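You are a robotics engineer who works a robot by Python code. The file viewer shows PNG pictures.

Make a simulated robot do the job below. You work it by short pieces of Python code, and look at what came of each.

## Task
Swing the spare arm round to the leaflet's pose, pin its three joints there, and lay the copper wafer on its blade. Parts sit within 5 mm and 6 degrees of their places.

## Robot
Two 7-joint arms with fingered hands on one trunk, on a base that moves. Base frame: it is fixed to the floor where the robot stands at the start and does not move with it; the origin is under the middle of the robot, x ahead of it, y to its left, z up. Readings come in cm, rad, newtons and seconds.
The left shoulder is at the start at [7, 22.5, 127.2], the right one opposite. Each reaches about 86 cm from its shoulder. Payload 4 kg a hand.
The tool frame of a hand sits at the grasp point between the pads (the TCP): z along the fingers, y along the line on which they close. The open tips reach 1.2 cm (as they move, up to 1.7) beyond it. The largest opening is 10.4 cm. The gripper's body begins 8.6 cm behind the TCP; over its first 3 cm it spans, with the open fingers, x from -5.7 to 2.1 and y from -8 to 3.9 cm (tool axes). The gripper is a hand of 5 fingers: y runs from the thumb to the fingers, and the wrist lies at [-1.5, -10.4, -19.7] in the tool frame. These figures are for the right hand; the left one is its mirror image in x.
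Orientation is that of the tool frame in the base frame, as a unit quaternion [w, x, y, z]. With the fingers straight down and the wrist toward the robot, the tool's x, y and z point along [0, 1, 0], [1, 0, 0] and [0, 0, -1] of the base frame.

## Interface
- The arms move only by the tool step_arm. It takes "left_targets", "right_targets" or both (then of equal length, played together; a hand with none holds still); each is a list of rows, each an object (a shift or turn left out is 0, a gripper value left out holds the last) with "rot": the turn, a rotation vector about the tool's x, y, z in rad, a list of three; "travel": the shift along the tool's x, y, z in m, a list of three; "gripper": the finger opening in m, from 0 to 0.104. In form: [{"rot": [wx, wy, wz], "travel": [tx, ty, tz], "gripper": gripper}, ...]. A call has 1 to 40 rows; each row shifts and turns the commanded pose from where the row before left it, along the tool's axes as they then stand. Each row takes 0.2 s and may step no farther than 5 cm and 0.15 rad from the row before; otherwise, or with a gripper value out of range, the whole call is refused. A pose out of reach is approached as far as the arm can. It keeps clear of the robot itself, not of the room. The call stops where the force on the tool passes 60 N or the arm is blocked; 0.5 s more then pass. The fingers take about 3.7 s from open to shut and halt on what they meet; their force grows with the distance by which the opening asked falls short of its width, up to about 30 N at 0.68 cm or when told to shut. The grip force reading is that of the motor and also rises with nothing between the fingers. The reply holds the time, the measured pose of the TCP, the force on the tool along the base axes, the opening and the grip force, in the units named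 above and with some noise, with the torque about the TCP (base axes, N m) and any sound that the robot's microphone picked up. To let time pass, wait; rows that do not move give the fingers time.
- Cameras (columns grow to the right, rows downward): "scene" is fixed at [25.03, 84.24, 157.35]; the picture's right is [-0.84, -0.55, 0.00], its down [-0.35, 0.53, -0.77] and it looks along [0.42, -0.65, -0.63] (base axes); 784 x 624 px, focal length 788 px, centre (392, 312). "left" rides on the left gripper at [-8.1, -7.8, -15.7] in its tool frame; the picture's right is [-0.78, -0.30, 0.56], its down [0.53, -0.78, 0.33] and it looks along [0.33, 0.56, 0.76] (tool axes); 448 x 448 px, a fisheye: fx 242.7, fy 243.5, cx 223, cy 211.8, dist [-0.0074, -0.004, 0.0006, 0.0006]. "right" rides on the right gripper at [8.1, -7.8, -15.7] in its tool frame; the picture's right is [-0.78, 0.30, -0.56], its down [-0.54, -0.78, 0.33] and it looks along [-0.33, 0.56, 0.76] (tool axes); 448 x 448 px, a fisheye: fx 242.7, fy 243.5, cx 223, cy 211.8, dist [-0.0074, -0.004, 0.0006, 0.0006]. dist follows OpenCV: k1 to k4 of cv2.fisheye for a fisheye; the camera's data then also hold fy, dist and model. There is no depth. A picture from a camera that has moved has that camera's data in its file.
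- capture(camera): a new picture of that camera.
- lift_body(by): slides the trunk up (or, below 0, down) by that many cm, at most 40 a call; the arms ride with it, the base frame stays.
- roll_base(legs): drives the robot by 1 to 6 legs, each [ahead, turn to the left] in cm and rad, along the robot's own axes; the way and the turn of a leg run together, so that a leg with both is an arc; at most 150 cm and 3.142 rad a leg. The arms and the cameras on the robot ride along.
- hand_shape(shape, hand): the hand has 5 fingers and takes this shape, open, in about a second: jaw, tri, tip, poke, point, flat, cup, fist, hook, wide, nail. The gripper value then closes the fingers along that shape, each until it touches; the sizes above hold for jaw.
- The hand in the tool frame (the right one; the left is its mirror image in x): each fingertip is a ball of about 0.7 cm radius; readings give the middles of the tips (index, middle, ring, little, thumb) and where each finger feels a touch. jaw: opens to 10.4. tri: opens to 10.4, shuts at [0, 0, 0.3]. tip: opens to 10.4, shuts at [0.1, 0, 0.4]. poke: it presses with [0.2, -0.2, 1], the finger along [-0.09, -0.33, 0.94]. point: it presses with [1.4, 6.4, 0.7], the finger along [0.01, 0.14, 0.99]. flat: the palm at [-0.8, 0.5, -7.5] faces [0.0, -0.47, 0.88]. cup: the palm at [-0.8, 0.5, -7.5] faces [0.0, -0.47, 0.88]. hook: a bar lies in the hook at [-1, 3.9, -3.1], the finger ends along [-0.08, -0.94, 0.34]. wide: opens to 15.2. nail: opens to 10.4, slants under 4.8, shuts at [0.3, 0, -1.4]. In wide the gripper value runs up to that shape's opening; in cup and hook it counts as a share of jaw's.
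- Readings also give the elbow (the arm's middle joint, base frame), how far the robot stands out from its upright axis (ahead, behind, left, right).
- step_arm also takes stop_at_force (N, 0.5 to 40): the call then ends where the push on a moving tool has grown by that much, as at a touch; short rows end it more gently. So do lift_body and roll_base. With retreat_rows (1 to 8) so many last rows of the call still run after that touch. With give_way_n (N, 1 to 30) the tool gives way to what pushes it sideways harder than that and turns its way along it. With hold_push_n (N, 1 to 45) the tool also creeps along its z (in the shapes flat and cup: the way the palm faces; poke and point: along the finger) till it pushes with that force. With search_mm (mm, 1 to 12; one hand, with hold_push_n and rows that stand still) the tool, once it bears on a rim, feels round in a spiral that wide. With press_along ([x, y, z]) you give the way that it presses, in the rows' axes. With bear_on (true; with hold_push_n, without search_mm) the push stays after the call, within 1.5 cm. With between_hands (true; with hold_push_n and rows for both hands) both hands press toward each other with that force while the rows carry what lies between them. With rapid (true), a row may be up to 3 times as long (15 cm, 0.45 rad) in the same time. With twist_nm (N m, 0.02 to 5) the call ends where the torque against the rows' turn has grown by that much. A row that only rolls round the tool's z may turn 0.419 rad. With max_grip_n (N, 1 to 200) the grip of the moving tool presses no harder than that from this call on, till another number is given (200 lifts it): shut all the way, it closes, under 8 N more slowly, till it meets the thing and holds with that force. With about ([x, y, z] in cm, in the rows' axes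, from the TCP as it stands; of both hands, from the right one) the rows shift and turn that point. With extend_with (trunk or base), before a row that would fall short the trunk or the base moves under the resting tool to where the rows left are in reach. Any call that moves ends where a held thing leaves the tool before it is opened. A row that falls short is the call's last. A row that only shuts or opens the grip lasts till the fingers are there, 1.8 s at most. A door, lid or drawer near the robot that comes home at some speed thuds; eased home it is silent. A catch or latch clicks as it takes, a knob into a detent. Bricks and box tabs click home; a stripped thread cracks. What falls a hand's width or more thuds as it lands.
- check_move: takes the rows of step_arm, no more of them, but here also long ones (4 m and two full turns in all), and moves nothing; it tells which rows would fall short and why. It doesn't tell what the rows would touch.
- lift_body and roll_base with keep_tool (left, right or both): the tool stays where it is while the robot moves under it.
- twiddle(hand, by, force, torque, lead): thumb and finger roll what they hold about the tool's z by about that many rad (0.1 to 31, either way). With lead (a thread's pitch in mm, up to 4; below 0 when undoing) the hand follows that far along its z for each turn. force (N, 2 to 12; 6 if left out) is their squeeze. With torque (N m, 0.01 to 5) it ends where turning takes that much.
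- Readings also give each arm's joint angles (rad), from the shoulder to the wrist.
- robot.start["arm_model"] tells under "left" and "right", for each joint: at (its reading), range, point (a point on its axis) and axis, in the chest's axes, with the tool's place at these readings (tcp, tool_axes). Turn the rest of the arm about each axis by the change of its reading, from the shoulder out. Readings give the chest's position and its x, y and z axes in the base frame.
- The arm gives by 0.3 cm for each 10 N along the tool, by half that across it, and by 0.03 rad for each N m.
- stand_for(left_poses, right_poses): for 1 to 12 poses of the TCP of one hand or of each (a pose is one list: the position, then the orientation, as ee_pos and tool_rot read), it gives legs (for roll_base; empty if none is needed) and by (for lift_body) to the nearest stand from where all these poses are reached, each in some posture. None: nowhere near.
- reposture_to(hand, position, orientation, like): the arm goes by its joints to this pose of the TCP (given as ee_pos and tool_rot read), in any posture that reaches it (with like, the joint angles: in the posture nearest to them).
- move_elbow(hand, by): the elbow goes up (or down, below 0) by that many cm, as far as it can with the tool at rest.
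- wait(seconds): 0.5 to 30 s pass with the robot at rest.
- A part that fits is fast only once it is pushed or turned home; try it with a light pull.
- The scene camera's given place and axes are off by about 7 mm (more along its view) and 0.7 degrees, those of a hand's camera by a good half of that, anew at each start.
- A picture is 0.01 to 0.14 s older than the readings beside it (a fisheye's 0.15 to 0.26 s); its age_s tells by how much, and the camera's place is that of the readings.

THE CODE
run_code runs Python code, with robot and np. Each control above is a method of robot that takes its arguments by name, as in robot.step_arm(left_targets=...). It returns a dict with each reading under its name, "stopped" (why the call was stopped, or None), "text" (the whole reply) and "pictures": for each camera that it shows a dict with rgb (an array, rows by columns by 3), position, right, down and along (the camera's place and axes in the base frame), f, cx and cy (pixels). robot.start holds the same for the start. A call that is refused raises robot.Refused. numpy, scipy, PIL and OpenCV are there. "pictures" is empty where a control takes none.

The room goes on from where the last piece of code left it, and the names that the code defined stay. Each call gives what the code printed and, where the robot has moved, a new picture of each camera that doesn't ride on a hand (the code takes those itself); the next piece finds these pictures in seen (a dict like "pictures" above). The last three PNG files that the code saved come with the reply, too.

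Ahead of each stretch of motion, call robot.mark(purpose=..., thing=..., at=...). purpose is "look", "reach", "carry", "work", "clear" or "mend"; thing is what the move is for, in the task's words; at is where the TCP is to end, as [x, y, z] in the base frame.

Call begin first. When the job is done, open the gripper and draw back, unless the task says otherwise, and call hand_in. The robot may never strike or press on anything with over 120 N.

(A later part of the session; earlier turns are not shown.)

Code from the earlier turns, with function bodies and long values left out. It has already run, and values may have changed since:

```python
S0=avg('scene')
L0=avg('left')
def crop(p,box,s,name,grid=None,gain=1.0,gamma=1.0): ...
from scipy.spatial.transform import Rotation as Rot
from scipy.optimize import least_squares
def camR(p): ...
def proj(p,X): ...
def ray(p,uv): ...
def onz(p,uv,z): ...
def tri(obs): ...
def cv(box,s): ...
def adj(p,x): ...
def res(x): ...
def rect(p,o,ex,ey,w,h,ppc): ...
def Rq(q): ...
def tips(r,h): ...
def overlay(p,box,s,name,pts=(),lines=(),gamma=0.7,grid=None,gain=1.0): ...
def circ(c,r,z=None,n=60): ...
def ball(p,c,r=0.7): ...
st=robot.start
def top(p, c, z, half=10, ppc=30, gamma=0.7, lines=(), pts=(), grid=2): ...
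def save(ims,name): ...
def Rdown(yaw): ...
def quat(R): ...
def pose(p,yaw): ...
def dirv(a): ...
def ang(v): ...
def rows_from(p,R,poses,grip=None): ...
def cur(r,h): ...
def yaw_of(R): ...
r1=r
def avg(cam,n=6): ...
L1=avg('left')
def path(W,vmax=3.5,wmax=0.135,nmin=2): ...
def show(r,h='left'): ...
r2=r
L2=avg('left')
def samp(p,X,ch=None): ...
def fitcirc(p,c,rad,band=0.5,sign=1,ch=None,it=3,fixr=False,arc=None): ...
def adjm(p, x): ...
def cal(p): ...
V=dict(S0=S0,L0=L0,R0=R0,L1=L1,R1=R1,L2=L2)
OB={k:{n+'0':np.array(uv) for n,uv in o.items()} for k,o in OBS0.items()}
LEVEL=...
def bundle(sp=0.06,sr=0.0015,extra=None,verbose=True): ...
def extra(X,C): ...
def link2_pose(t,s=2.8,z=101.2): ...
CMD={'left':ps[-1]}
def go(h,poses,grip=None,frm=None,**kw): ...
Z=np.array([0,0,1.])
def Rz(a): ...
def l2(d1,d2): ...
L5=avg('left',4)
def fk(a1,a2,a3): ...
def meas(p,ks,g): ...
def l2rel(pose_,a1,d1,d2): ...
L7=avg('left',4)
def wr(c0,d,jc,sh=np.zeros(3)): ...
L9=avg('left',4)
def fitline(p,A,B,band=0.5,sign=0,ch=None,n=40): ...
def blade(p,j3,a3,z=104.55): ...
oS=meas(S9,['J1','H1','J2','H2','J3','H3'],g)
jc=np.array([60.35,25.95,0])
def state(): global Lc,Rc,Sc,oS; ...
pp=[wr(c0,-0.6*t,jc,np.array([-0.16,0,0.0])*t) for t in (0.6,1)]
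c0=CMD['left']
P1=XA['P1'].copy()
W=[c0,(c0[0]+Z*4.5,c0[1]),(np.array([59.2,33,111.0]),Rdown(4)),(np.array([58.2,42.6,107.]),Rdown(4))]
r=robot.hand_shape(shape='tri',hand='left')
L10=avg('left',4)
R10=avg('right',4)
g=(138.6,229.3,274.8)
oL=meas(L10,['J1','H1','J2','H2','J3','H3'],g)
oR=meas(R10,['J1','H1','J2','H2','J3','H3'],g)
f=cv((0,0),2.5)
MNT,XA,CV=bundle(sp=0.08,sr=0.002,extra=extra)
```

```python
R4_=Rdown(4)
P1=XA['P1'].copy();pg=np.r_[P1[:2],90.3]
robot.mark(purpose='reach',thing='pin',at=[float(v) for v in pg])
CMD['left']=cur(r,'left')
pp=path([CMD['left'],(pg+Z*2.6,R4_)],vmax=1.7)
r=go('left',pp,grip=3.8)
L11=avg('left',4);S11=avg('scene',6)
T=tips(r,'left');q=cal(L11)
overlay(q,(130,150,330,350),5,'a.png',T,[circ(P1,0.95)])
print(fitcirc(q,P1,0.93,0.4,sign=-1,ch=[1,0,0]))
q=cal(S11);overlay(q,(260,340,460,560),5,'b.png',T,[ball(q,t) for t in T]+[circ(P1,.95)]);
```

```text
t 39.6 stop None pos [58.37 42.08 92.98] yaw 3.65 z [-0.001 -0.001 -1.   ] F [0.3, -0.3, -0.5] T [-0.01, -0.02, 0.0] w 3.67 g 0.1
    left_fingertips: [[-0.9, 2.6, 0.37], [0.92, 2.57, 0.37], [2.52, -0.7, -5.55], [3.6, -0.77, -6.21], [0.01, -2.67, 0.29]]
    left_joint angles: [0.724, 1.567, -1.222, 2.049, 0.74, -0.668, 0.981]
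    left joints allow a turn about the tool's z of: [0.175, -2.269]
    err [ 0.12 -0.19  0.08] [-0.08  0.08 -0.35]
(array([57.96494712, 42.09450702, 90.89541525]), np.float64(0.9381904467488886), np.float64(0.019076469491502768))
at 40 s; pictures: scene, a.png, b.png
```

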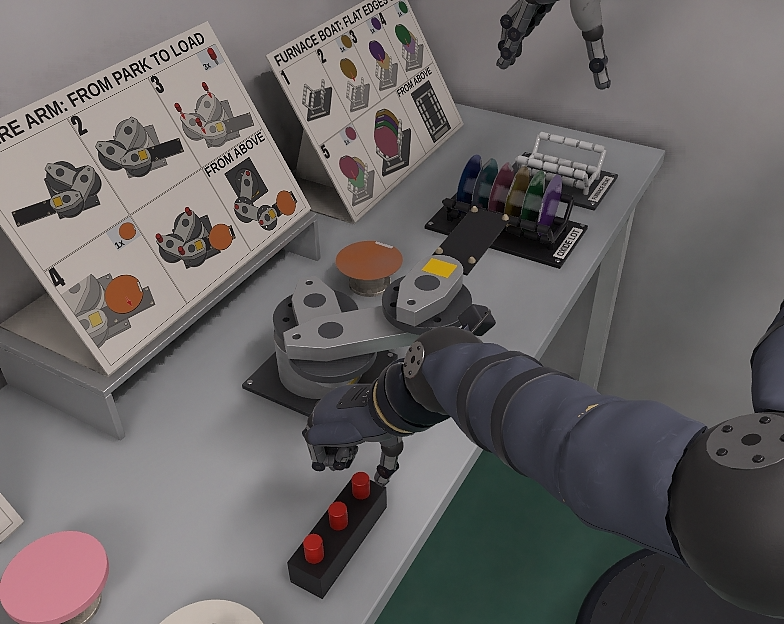

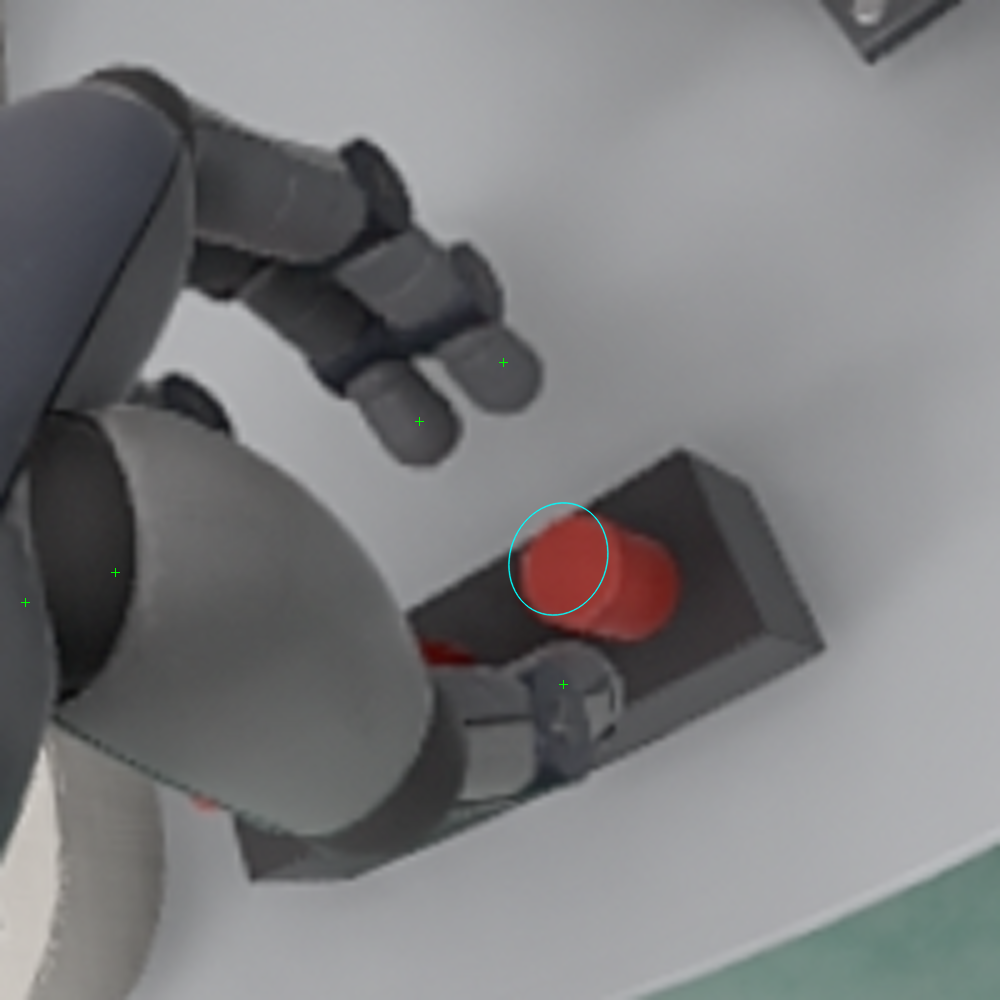

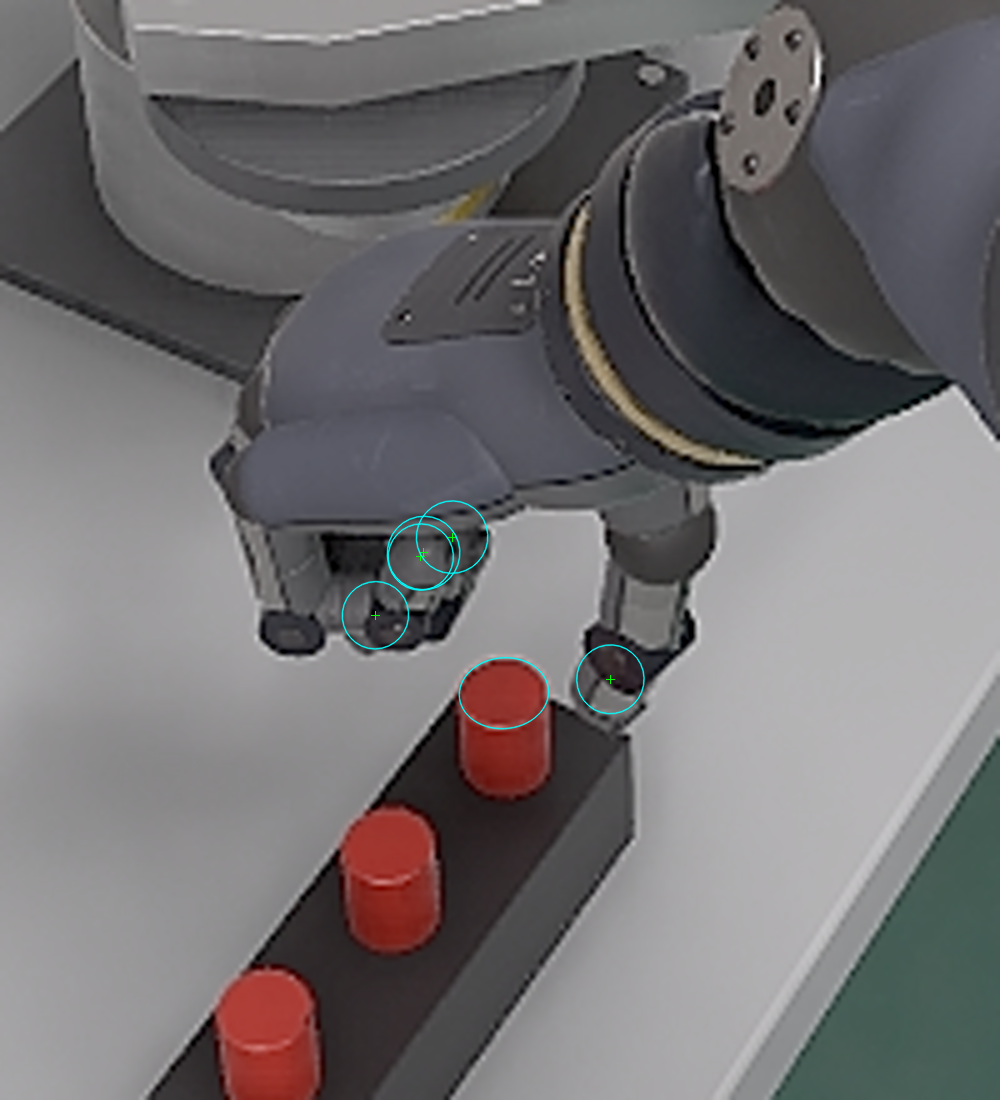

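```python
for rr_,p in ((st,L0),(r1,L1),(r2,L2),(r,L11)):
    pt,Rt=cur(rr_,'left');print((Rt.T@(p['position']-pt)).round(2),(Rt.T@camR(p)).T.round(4).ravel())
rc=robot.capture(camera='left');print([k for k in rc]);print(rc['pictures']['left']['position'],L11['position'])
AM=st['arm_model']
def armfk(r,h):
    m=AM[h];q=np.array(r[h+'_joint angles'])-m['at'];R=np.eye(3);t=np.zeros(3)
    for i in range(7):
        ax=np.array(m['axis'][i]);ax/=np.linalg.norm(ax);pt=np.array(m['point'][i]);Ri=Rot.from_rotvec(ax*q[i]).as_matrix()
        t=t+R@(pt-Ri@pt);R=R@Ri
    C=np.array(r['chest axes']).T
    return np.array(r['chest position'])+C@(t+R@m['tcp']),C@R@np.array(m['tool_axes']).T
print(armfk(r,'left')[0],r['left_ee_pos'],r['chest position'],r['chest axes'],r['right_ee_pos'])
q=cal(L11)
print(tri([(q,proj(q,[57.965,42.095,90.895])[0]),(cal(S0),OB['P1']['S0'])]))
print(fitcirc(q,XA['SC1'],0.4,0.35,sign=-1),XA['SC1'])
overlay(q,(0,0,448,448),2.5,'a.png',[XA[k] for k in XA if k[0] in 'gS'],[circ(np.r_[XA['J2f'][:2],98.3],5.2),circ(np.r_[XA['J3f'][:2],103.6],5.2)]);
```

```text
[ -8.12  -7.64 -15.71] [-0.7753 -0.2976  0.5571  0.5362 -0.7762  0.3316  0.3337  0.5558  0.7614]
[ -8.    -7.69 -15.78] [-0.7768 -0.2955  0.5562  0.534  -0.7772  0.3329  0.3339  0.5556  0.7615]
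[ -8.23  -7.94 -15.92] [-0.7776 -0.2961  0.5547  0.5342 -0.7764  0.3344  0.3316  0.5564  0.7619]
[ -8.12  -7.83 -15.72] [-0.7754 -0.293   0.5594  0.5339 -0.7772  0.3331  0.3371  0.5569  0.7591]
['stopped', 'text', 'taken', 'pictures']
[ 51.09  33.5  108.72] [ 51.09  33.5  108.72]
[58.18574669 42.0457011  92.90163972] [58.37, 42.08, 92.98] [13.89, 0.0, 127.26] [[1.0, -0.0013, -0.0001], [0.0013, 1.0, -0.0002], [0.0001, 0.0002, 1.0]] [57.97, 3.08, 122.5]
(array([58.17668024, 42.20875472, 90.73315603]), [array([-0.9, -1.4]), array([1.1, 0.8])])
(array([68.32084758, 33.18623196, 85.90364073]), np.float64(0.3948874174668558), np.float64(0.019614837027473797)) [68.65590847 33.18439825 85.90364073]
at 40 s; pictures: a.png
```

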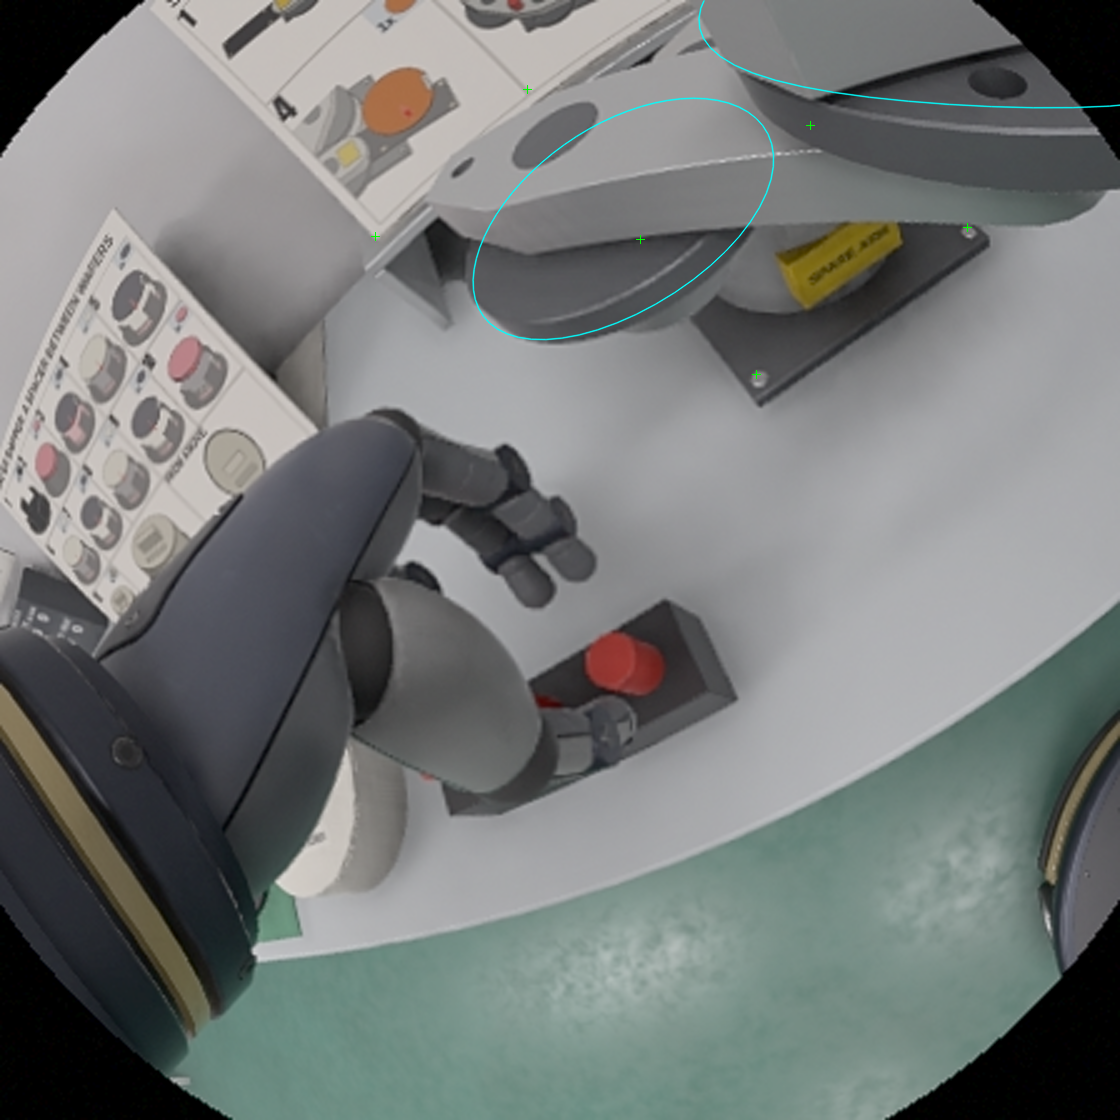

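```python
def ortho(M): u,s,vt=np.linalg.svd(M);return u@vt
CT={'left':(np.array([-8.1,-7.8,-15.73]),ortho(np.array([[-0.7763,-0.2956,0.5568],[0.5346,-0.7768,0.333],[0.3341,0.5562,0.761]]).T))}
CT['right']=(np.array([8.1,-7.8,-15.73]),ortho(np.array([[-0.7763,0.2956,-0.5568],[-0.5346,-0.7768,0.333],[-0.3341,0.5562,0.761]]).T))
FEAT=lambda k:(1.4,0.5,1,None) if k[0]=='J' else (.45,.35,1,None) if k[0]=='H' else (.39,.35,-1,None) if k[0]=='S' else (.94,.4,-1,[1,0,0])
def locate(p,ks,man={}):
    q=cal(p);X=[];U=[]
    for k in ks:
        rad,band,sg,ch=FEAT(k);c_,rr,e=fitcirc(q,XA[k],rad,band,sg,ch,it=4)
        if abs(rr-rad)>0.1 or e>0.04: print('   skip',k,round(rr,2),round(e,3));continue
        X.append(XA[k]);U.append(proj(q,c_)[0])
    for k,u in man.items(): X.append(XA[k]);U.append(np.array(u))
    X=np.array(X);U=np.array(U)
    s=least_squares(lambda x:np.r_[((proj(cal(adj(p,x)),X)-U)/0.35).ravel(),x[:3]/0.18,x[3:]/0.002],np.zeros(6),loss='soft_l1')
    p2=adj(p,s.x);t,Rc_=CT[p['cam']];Rt=camR(p2)@Rc_.T;pt=p2['position']-Rt@t
    print('   locate',s.x.round(3),'res',(s.fun[:-6]*0.35).round(1),'tcp',pt.round(2),'yaw %.2f'%yaw_of(Rt),Rt[:,2].round(3))
    return (pt,Rt),cal(p2)
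cc,q=locate(L11,['SC1','SC2','P1','J2f','H2f'])
CMD['left']=cc
pg=np.r_[P1[:2],90.25]
r=go('left',[(pg+Z*1.7,R4_),(pg+Z*0.6,R4_),(pg,R4_)],stop_at_force=5)
r=go('left',[CMD['left']],grip=0.0,max_grip_n=14)
L12=avg('left',4);S12=avg('scene',6)
cc,q=locate(L12,['SC1','SC2','J2f'])
T=cc[0]+np.array(r['left_fingertips'])@cc[1].T
overlay(q,(130,150,330,350),5,'a.png',T,[circ(P1,0.95)])
q=cal(S12);overlay(q,(260,340,460,560),5,'b.png',T,[ball(q,t) for t in T]+[circ(P1,.95)]);
```

```text
skip J2f 1.51 0.116
   skip H2f 0.98 0.063
   locate [ 0.143  0.04   0.274  0.001  0.    -0.002] res [ 0.1  0.   0.2  0.1 -0.2 -0.1] tcp [58.51 42.15 93.28] yaw 3.64 [ 0.     0.002 -1.   ]
t 41.2 stop None pos [58.1  42.11 89.8 ] yaw 4.30 z [ 0.005 -0.007 -1.   ] F [-1.2, -0.7, -0.1] T [0.01, 0.01, 0.02] w 3.67 g 0.1
    left_fingertips: [[-0.9, 2.6, 0.37], [0.92, 2.57, 0.37], [2.52, -0.7, -5.55], [3.6, -0.77, -6.21], [0.01, -2.67, 0.29]]
    left_joint angles: [0.675, 1.529, -1.255, 2.002, 0.625, -0.613, 1.072]
    left joints allow a turn about the tool's z of: [0.175, -2.269]
    err [-0.15 -0.16 -0.45] [-0.4  -0.26  0.3 ]
t 43.1 stop None pos [58.08 42.14 89.84] yaw 4.13 z [ 0.003 -0.006 -1.   ] F [0.2, 0.6, 0.8] T [-0.02, 0.01, 0.0] w 1.08 g 10.0
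    left_mean force: [-0.13, 0.19, 0.25]
    left_fingertips: [[-0.86, 1.25, 0.38], [0.91, 1.09, 0.4], [2.44, -0.68, -6.03], [3.54, -0.84, -6.56], [-0.04, -1.43, 0.3]]
    left_touch: [[-0.71, 0.93, 0.47], [0.61, 0.71, 0.45], -, -, [-0.08, -0.81, 0.27]]
    left_joint angles: [0.675, 1.531, -1.255, 2.002, 0.625, -0.613, 1.073]
    right_mean force: [0.09, -0.04, -0.02]
    left joints allow a turn about the tool's z of: [0.175, -2.269]
    err [-0.17 -0.13 -0.41] [-0.32 -0.17  0.13]
   locate [-0.001 -0.028 -0.088  0.     0.    -0.   ] res [-0.  -0.1  0.   0.1  0.   0. ] tcp [58.2  42.29 90.03] yaw 4.14 [ 0.005 -0.004 -1.   ]
at 43 s; pictures: scene, a.png, b.png
```

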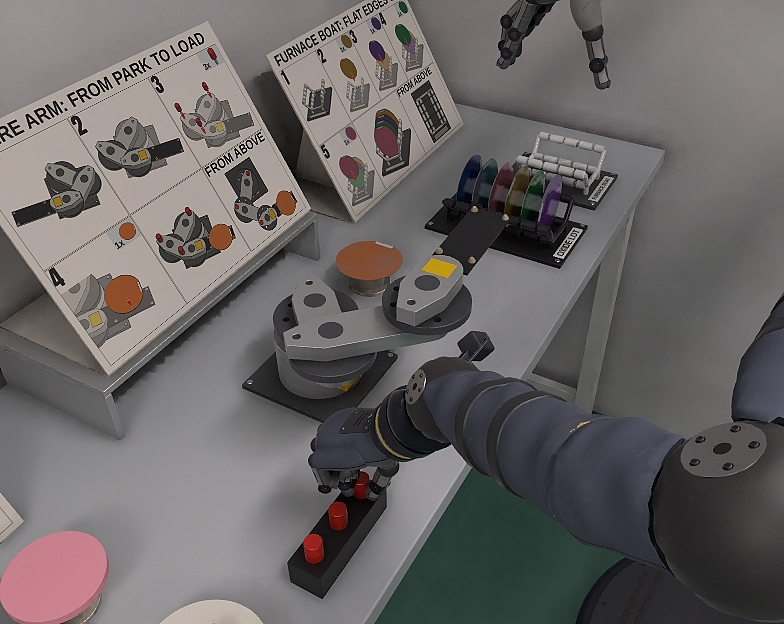

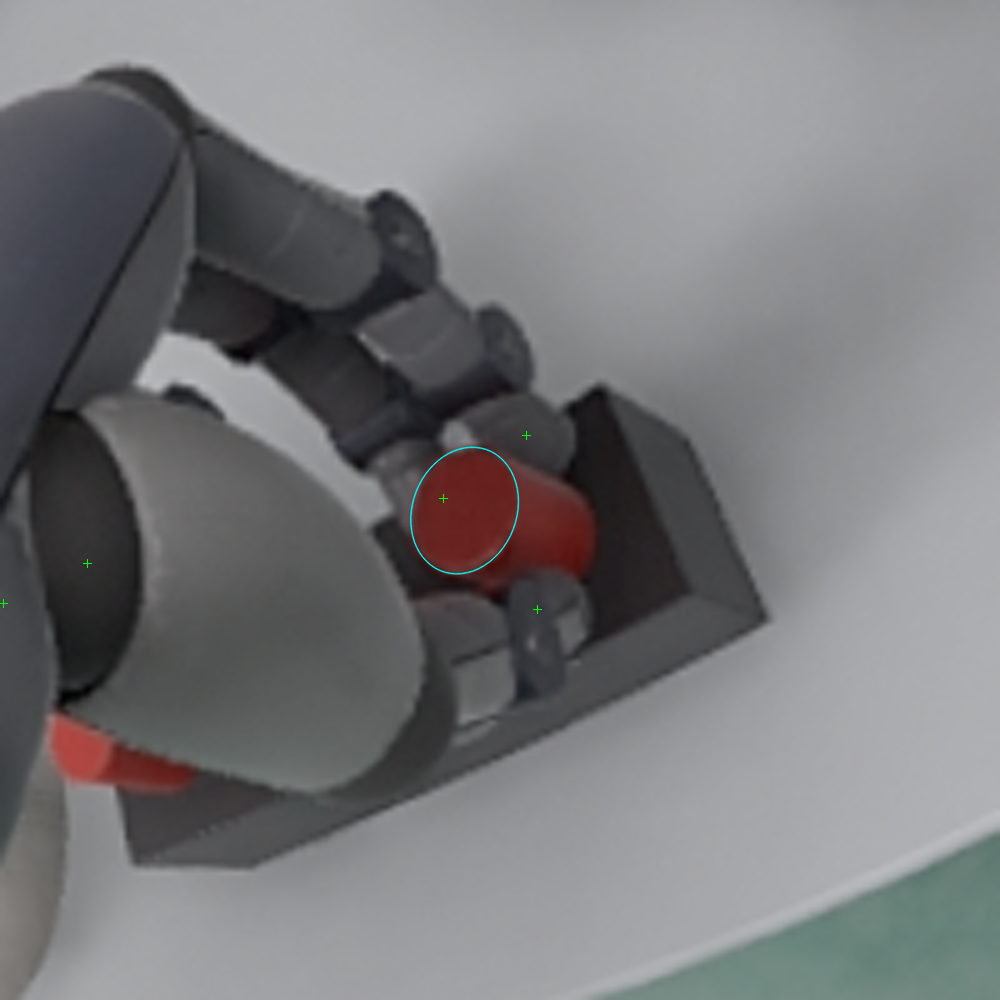

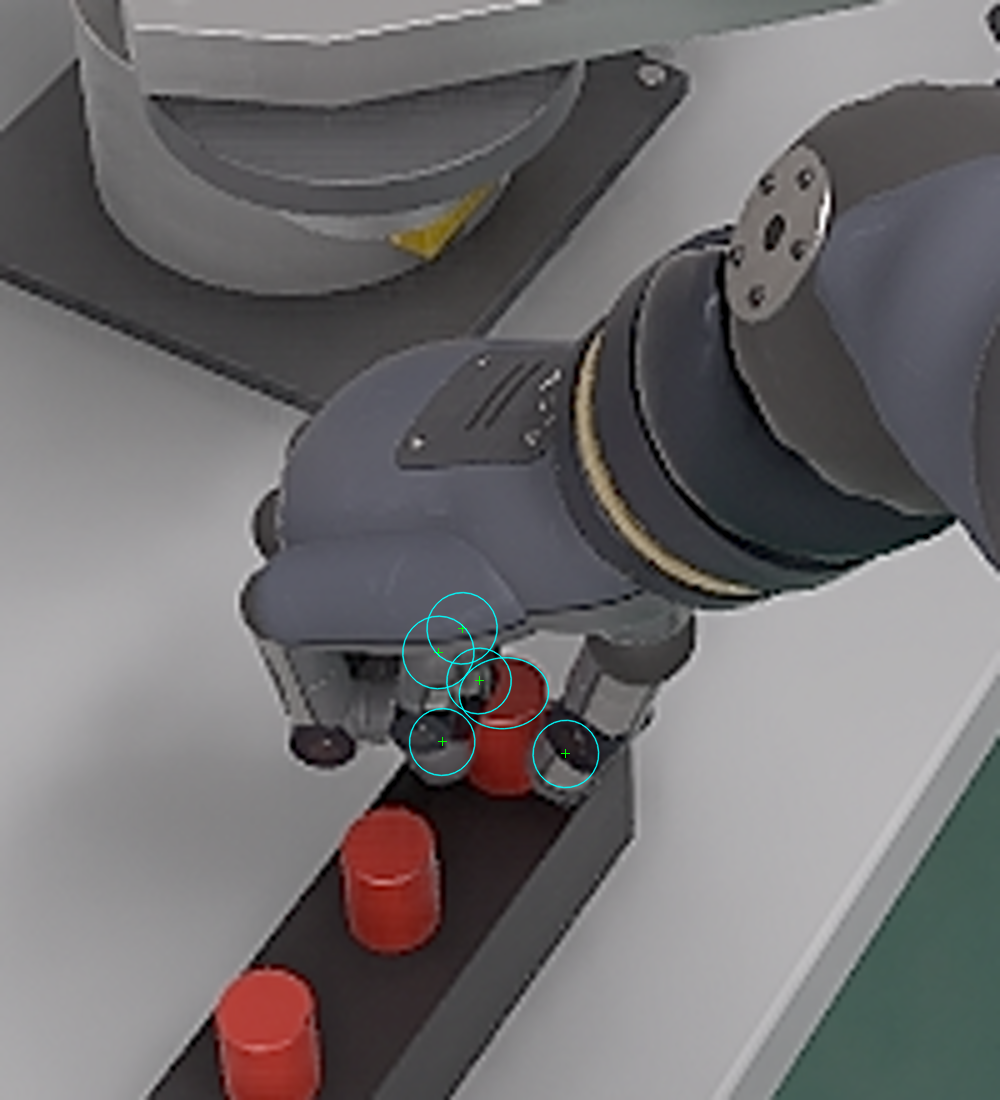

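```python
H1=XA['H1f'].copy()
robot.mark(purpose='carry',thing='pin',at=[float(H1[0]),float(H1[1]),98.7])
CMD['left']=(np.array([58.15,42.22,89.95]),cc[1]);c0=CMD['left']
ph=np.r_[H1[:2],103.2]
pp=[(c0[0]+Z*z,c0[1]) for z in (0.6,1.7,3.2)]+path([(c0[0]+Z*3.2,c0[1]),(c0[0]+Z*14,R4_),(np.array([63.5,37.7,109.5]),R4_),(np.array([74.5,28.0,108.5]),R4_),(ph,R4_)],vmax=3.2)
r=go('left',pp)
L13=avg('left',6);S13=avg('scene',6);R13=avg('right',6)
cc,q=locate(L13,['SC4','SC2','J1','H1f'])
def pinlines(cc,L=4.4):
    ax=cc[0]+np.outer([-1,L],cc[1][:,2]);return [ax]
overlay(q,(130,150,330,350),5,'a.png',[],pinlines(cc)+[circ(H1,.45)])
overlay(cal(S13),(250,190,380,320),8,'b.png',[],pinlines(cc)+[circ(H1,.45)])
overlay(cal(R13),(40,70,160,190),8,'c.png',[],pinlines(cc)+[circ(H1,.45)],gamma=0.6);
```

```text
t 46.0 stop stopped in row 13 (left hand): the held thing left the tool; the commanded pose is now the measured one pos [ 67.18  34.4  109.28] yaw 4.13 z [-0.006  0.003 -1.   ] F [0.2, -0.5, 0.1] T [-0.01, 0.01, 0.01] w 0.41 g 0.1
    left_fingertips: [[-0.99, 0.95, 0.4], [0.73, 0.54, 0.37], [2.5, -0.69, -5.67], [3.6, -0.94, -6.25], [0.04, -0.8, 0.24]]
    left_joint angles: [1.115, 1.25, -0.976, 2.004, 1.058, -1.311, 0.792]
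    left joints allow a turn about the tool's z of: [3.491, -2.618]
    heard: thud
    stopped in row 13 (left hand): the held thing left the tool; the commanded pose is now the measured one
    err [-11.47   9.94   6.08] [0.15 0.33 0.13]
   skip SC4 0.58 0.03
   locate [ 0.079  0.156  0.041  0.001 -0.    -0.   ] res [-0.2  0.3  0.1 -0.1 -0.  -0.1] tcp [ 67.21  34.5  109.4 ] yaw 4.13 [-0.001  0.002 -1.   ]
at 46 s; pictures: scene, a.png, b.png, c.png
```

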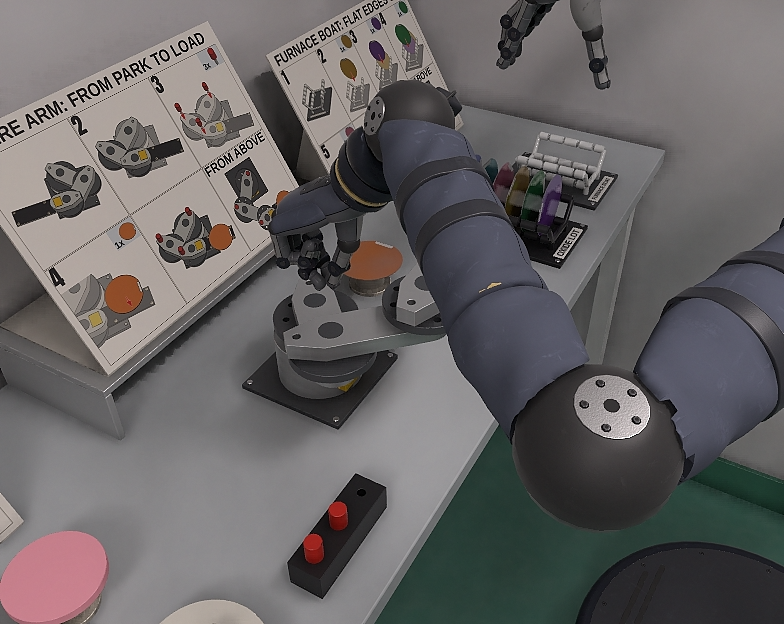

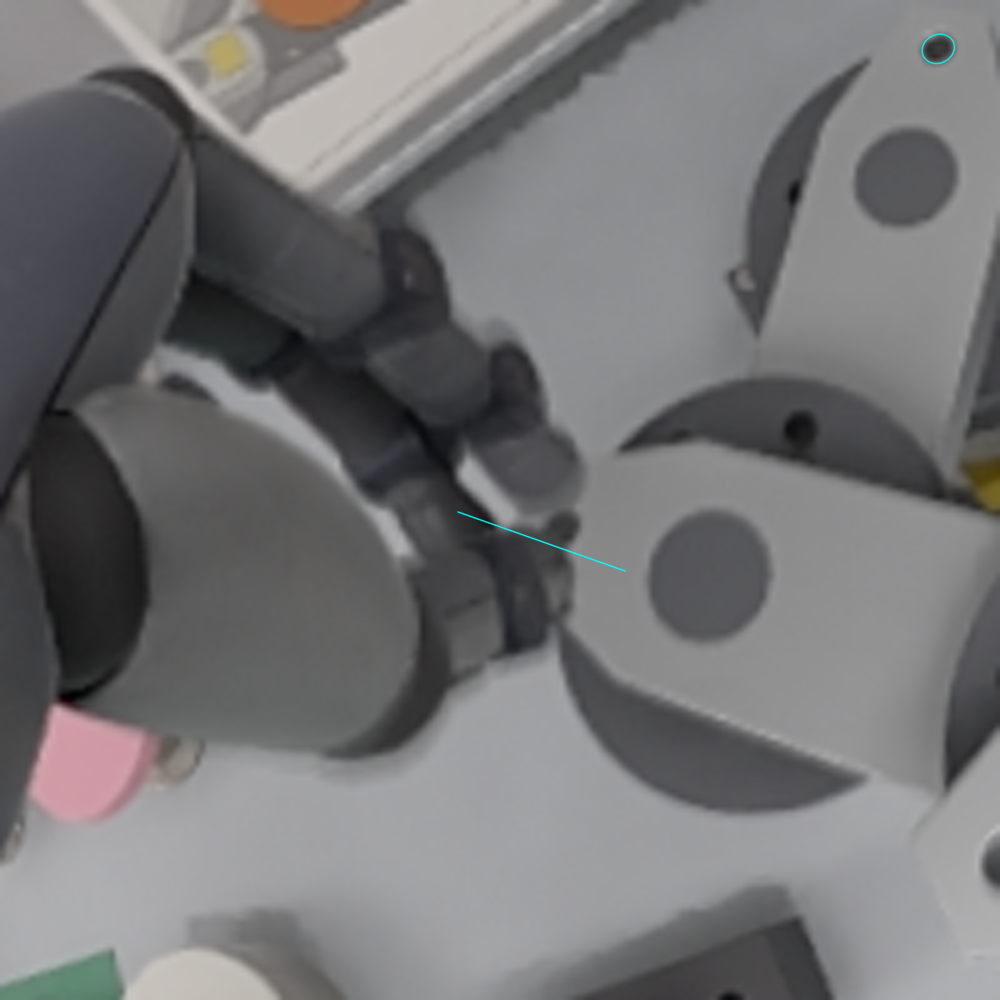

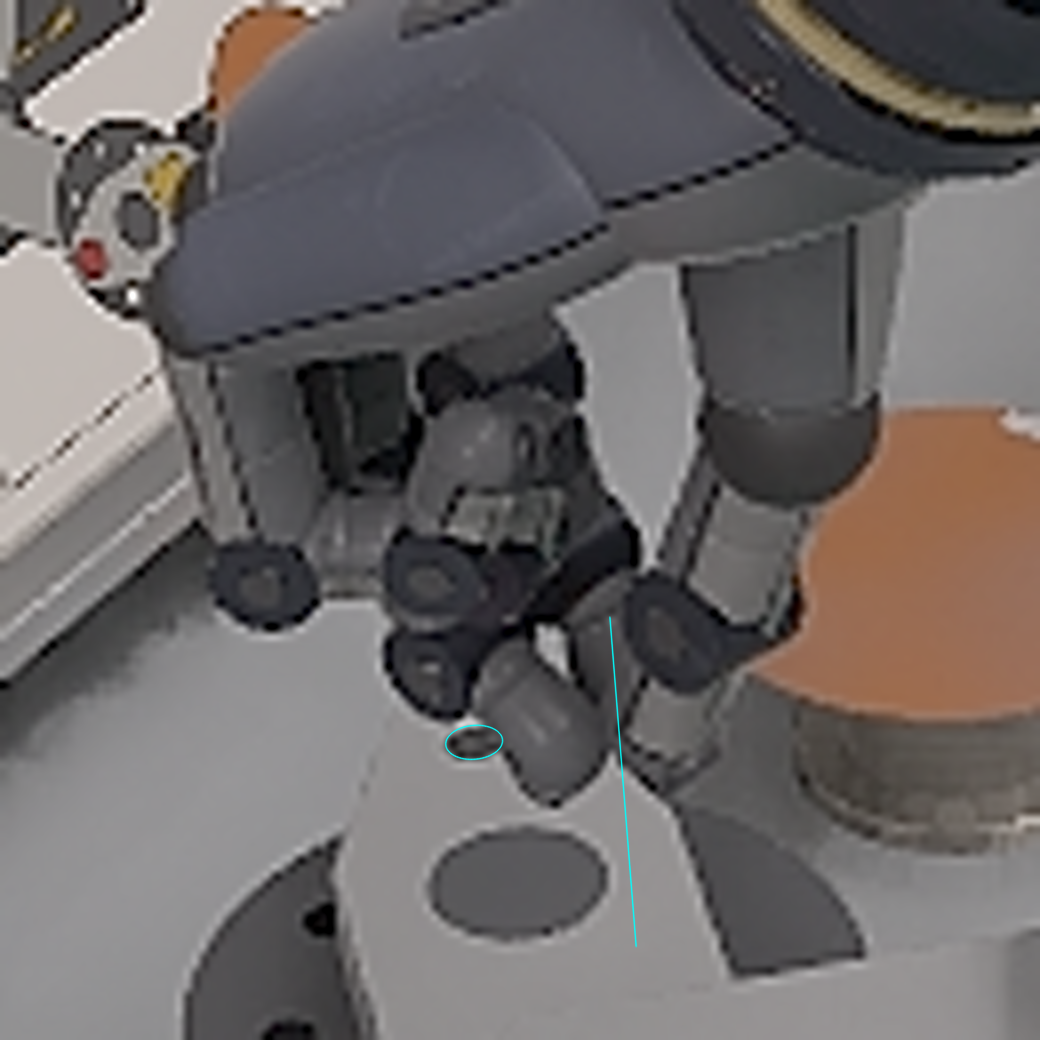

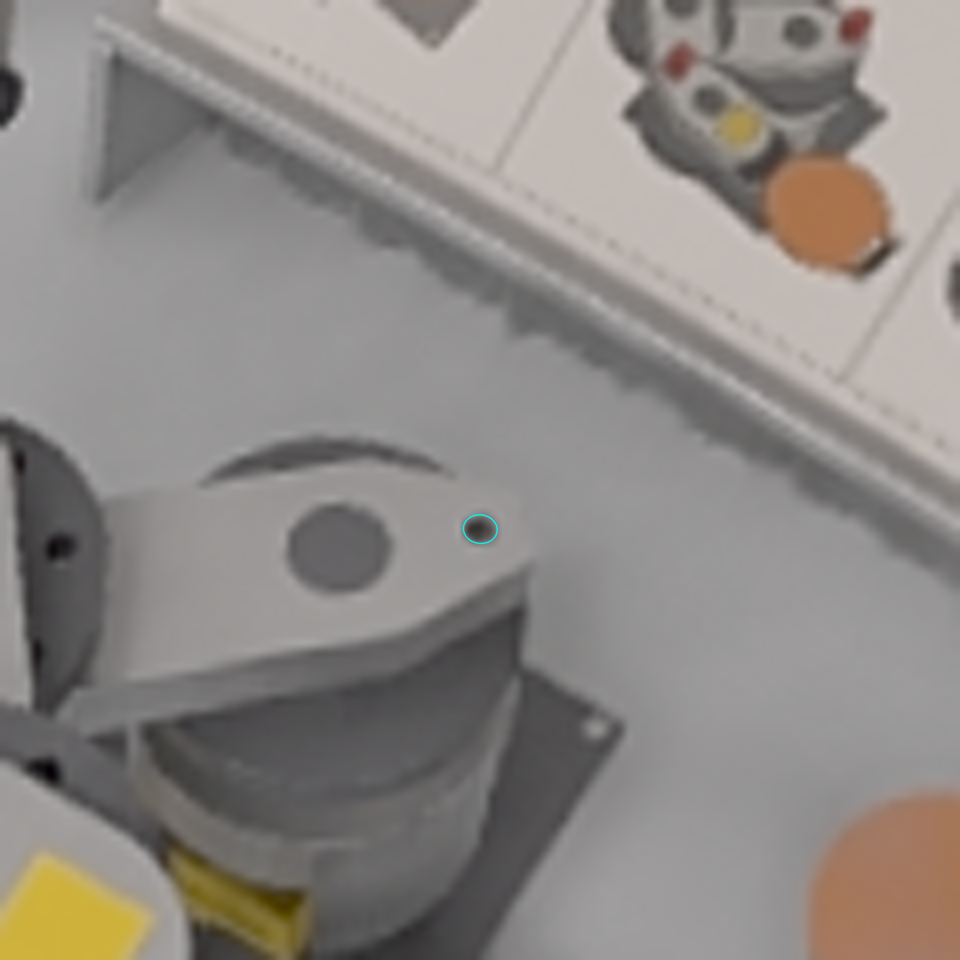

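```python
crop(L13,(0,0,448,448),2.5,'a.png',gamma=0.7);crop(R13,(0,0,448,448),2.5,'b.png',gamma=0.6);crop(S13,(0,0,784,624),1.8,'c.png',gamma=0.7)
print(r['text'])
for i,(p_,_) in enumerate(pp): print(i+1,p_.round(1))
```

```text
time: 46.0
left_ee_pos: [67.18, 34.4, 109.28]
left_tool_rot: [-0.003, 0.681, 0.732, -0.001]
left_wrist_force: [0.2, -0.5, 0.1]
left_torque: [-0.01, 0.01, 0.01]
left_width: 0.41
left_grip_force: 0.1
left_shape: tri
left_fingertips: [[-0.99, 0.95, 0.4], [0.73, 0.54, 0.37], [2.5, -0.69, -5.67], [3.6, -0.94, -6.25], [0.04, -0.8, 0.24]]
left_joint angles: [1.115, 1.25, -0.976, 2.004, 1.058, -1.311, 0.792]
left_elbow: [32.28, 53.51, 123.39]
right_ee_pos: [58.07, 2.99, 122.34]
right_tool_rot: [-0.001, 0.708, 0.707, 0.0]
right_wrist_force: [0.8, -0.2, 0.8]
right_torque: [0.04, 0.05, -0.01]
right_width: 10.38
right_grip_force: 0.1
right_shape: jaw
right_fingertips: [[0.6, 5.78, 0.35], [-1.17, 5.88, 0.38], [-2.72, 5.9, 0.04], [-4.3, 5.73, -1.87], [0.01, -5.89, 0.22]]
right_joint angles: [1.981, 0.267, -1.471, 1.969, -1.768, 1.691, -1.464]
right_elbow: [50.27, -29.34, 140.47]
left joints allow a turn about the tool's z of: [3.491, -2.618]
trunk travel left (down, up): [-76.7, 17.3]
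robot x, y, heading: [13.65, -0.46, -0.002]
stands out: [58.0, 27.0, 60.7, 35.1]
chest position: [14.04, -0.11, 127.2]
chest axes: [[1.0, -0.0012, -0.0016], [0.0012, 1.0, 0.0004], [0.0016, -0.0004, 1.0]]
heard: thud
stopped in row 13 (left hand): the held thing left the tool; the commanded pose is now the measured one
1 [58.2 42.2 90.6]
2 [58.2 42.2 91.6]
3 [58.2 42.2 93.2]
4 [58.2 42.2 94.2]
5 [58.2 42.2 96.4]
6 [58.2 42.2 99.4]
7 [ 58.2  42.2 102.5]
8 [ 58.5  41.9 105.4]
9 [ 60.1  40.6 107.6]
10 [ 62.1  38.9 109.1]
11 [ 64.3  37.  109.5]
12 [ 66.6  35.  109.4]
13 [ 68.9  33.  109.3]
14 [ 71.1  31.  109. ]
15 [ 73.4  29.  108.7]
16 [ 75.5  27.1 107.9]
17 [ 77.2  25.7 105.9]
18 [ 78.2  24.8 104. ]
19 [ 78.7  24.5 103.2]
at 46 s; pictures: a.png, b.png, c.png
```

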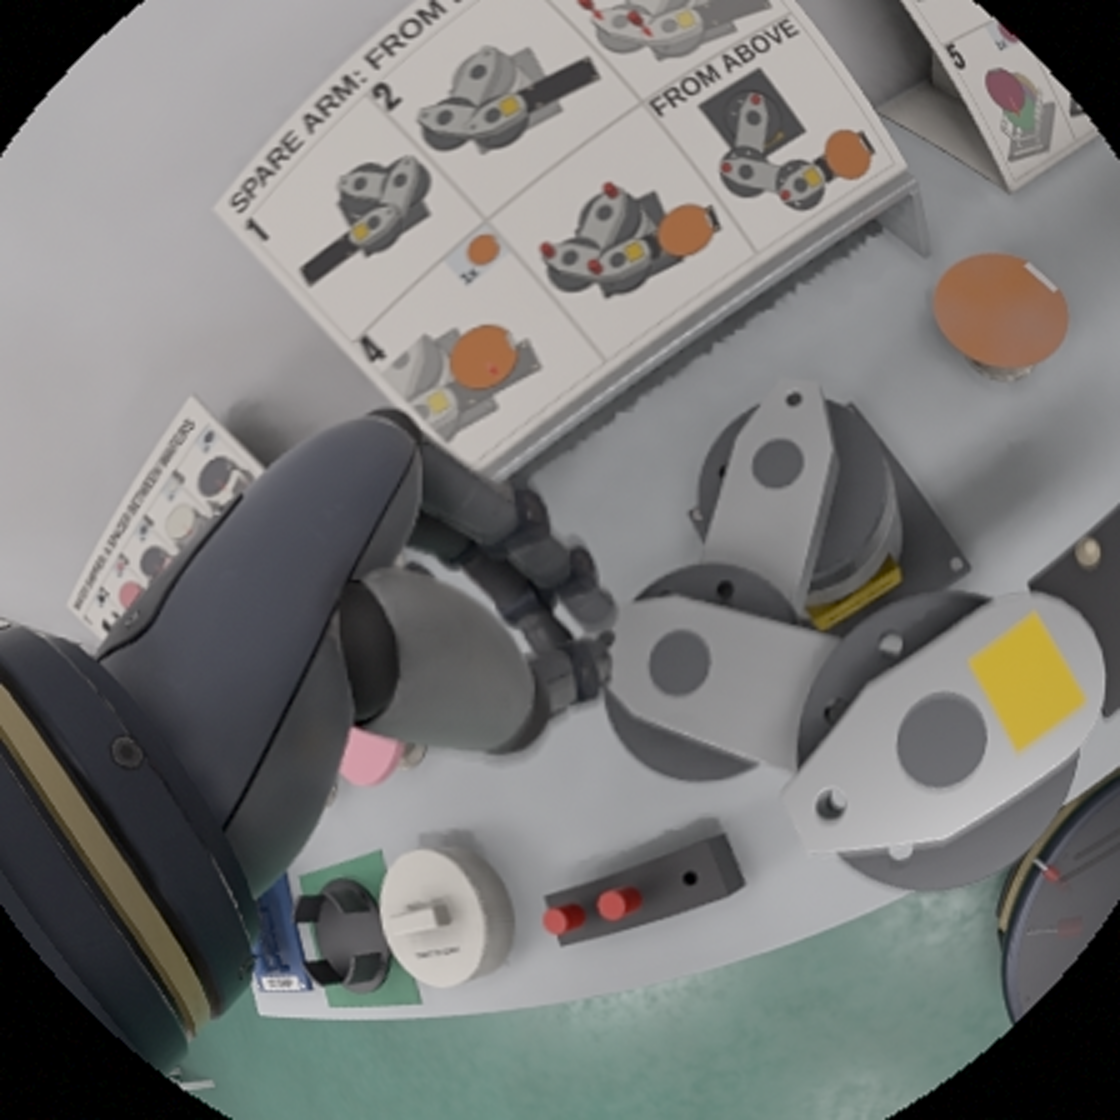

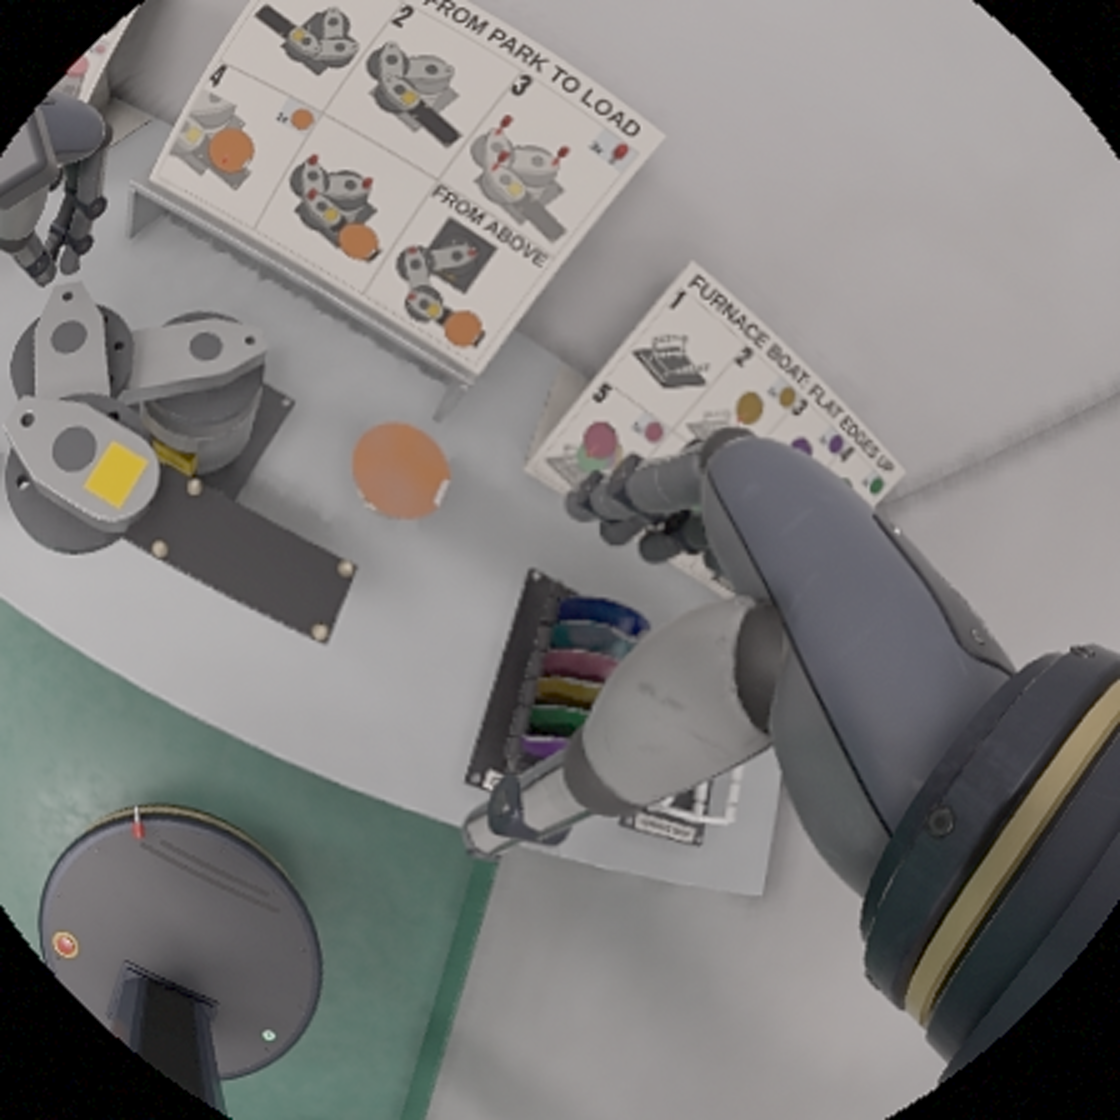

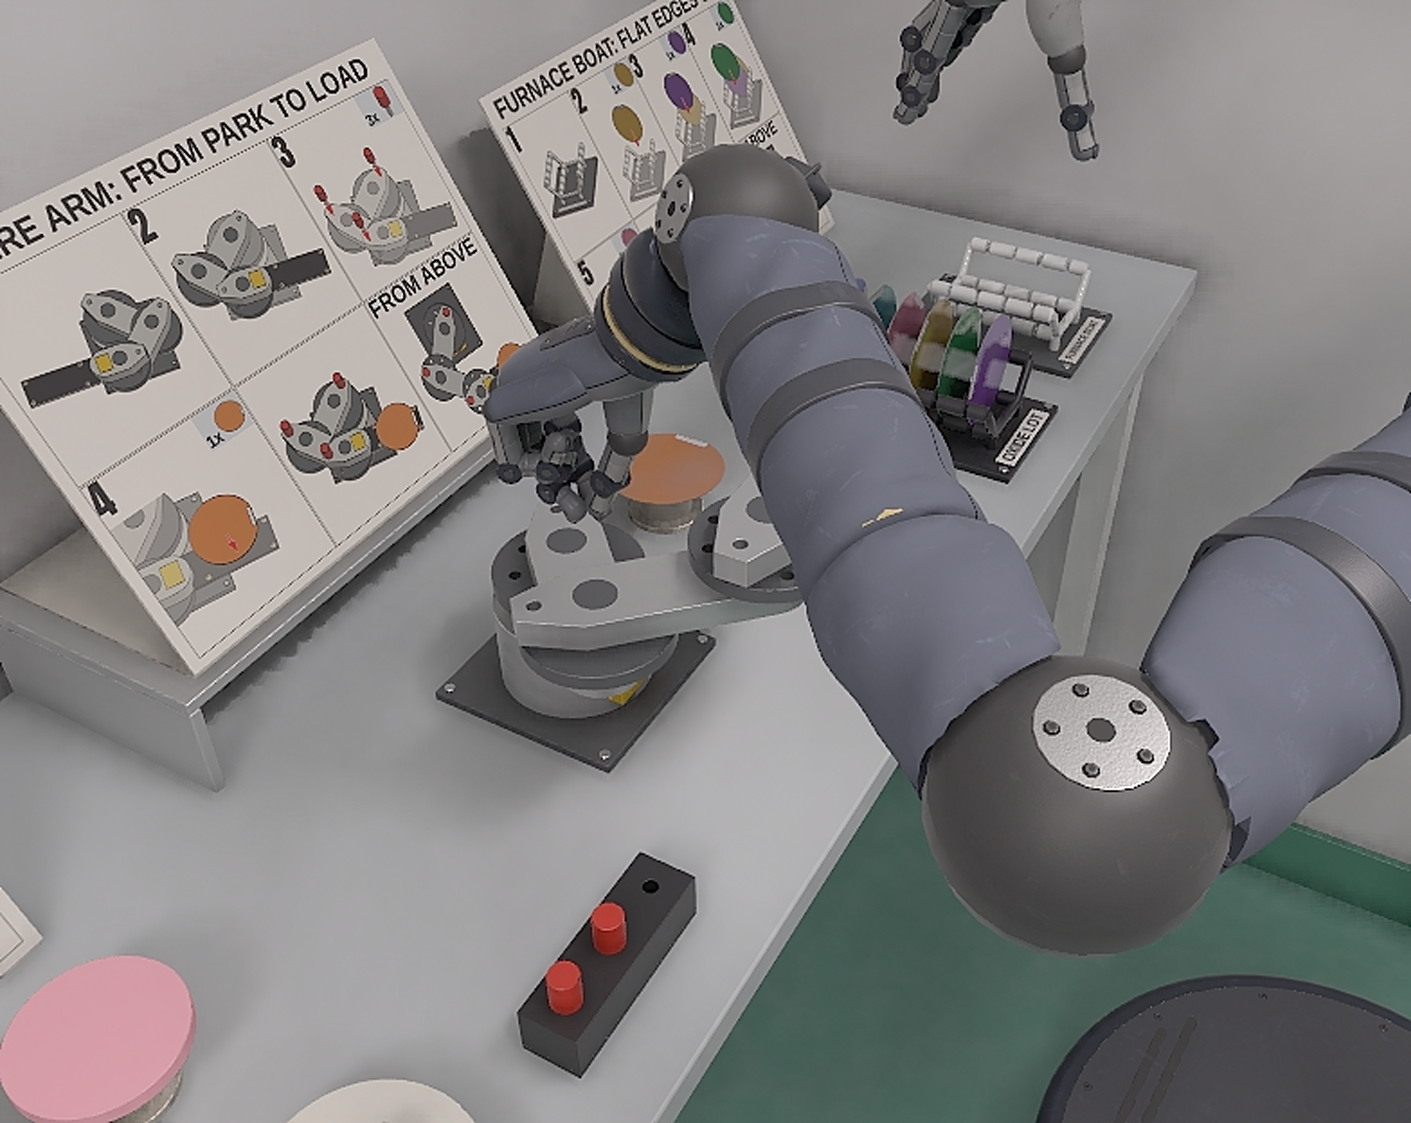

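```python
r=robot.wait(seconds=1.0);show(r)
L14=avg('left',6);S14=avg('scene',4);R14=avg('right',6)
crop(L14,(348,290,448,448),7,'a.png',10,gamma=0.7);crop(R14,(0,290,160,448),7,'b.png',10,gamma=0.6);crop(S14,(500,480,784,624),4,'c.png',gamma=0.6);
```

```text
t 47.5 stop None pos [ 67.19  34.41 109.36] yaw 4.13 z [-0.001  0.001 -1.   ] F [0.3, 0.1, 0.5] T [0.0, 0.02, 0.0] w 0.01 g 2.8
    left_mean force: [0.24, 0.12, -0.07]
    left_fingertips: [[-0.86, 0.52, 0.44], [0.87, 0.19, 0.43], [2.52, -0.61, -6.16], [3.55, -0.7, -6.68], [0.05, -0.46, 0.32]]
    left_joint angles: [1.114, 1.251, -0.976, 2.005, 1.054, -1.309, 0.794]
    right_mean force: [0.14, -0.02, -0.08]
at 47 s; pictures: scene, a.png, b.png, c.png
```

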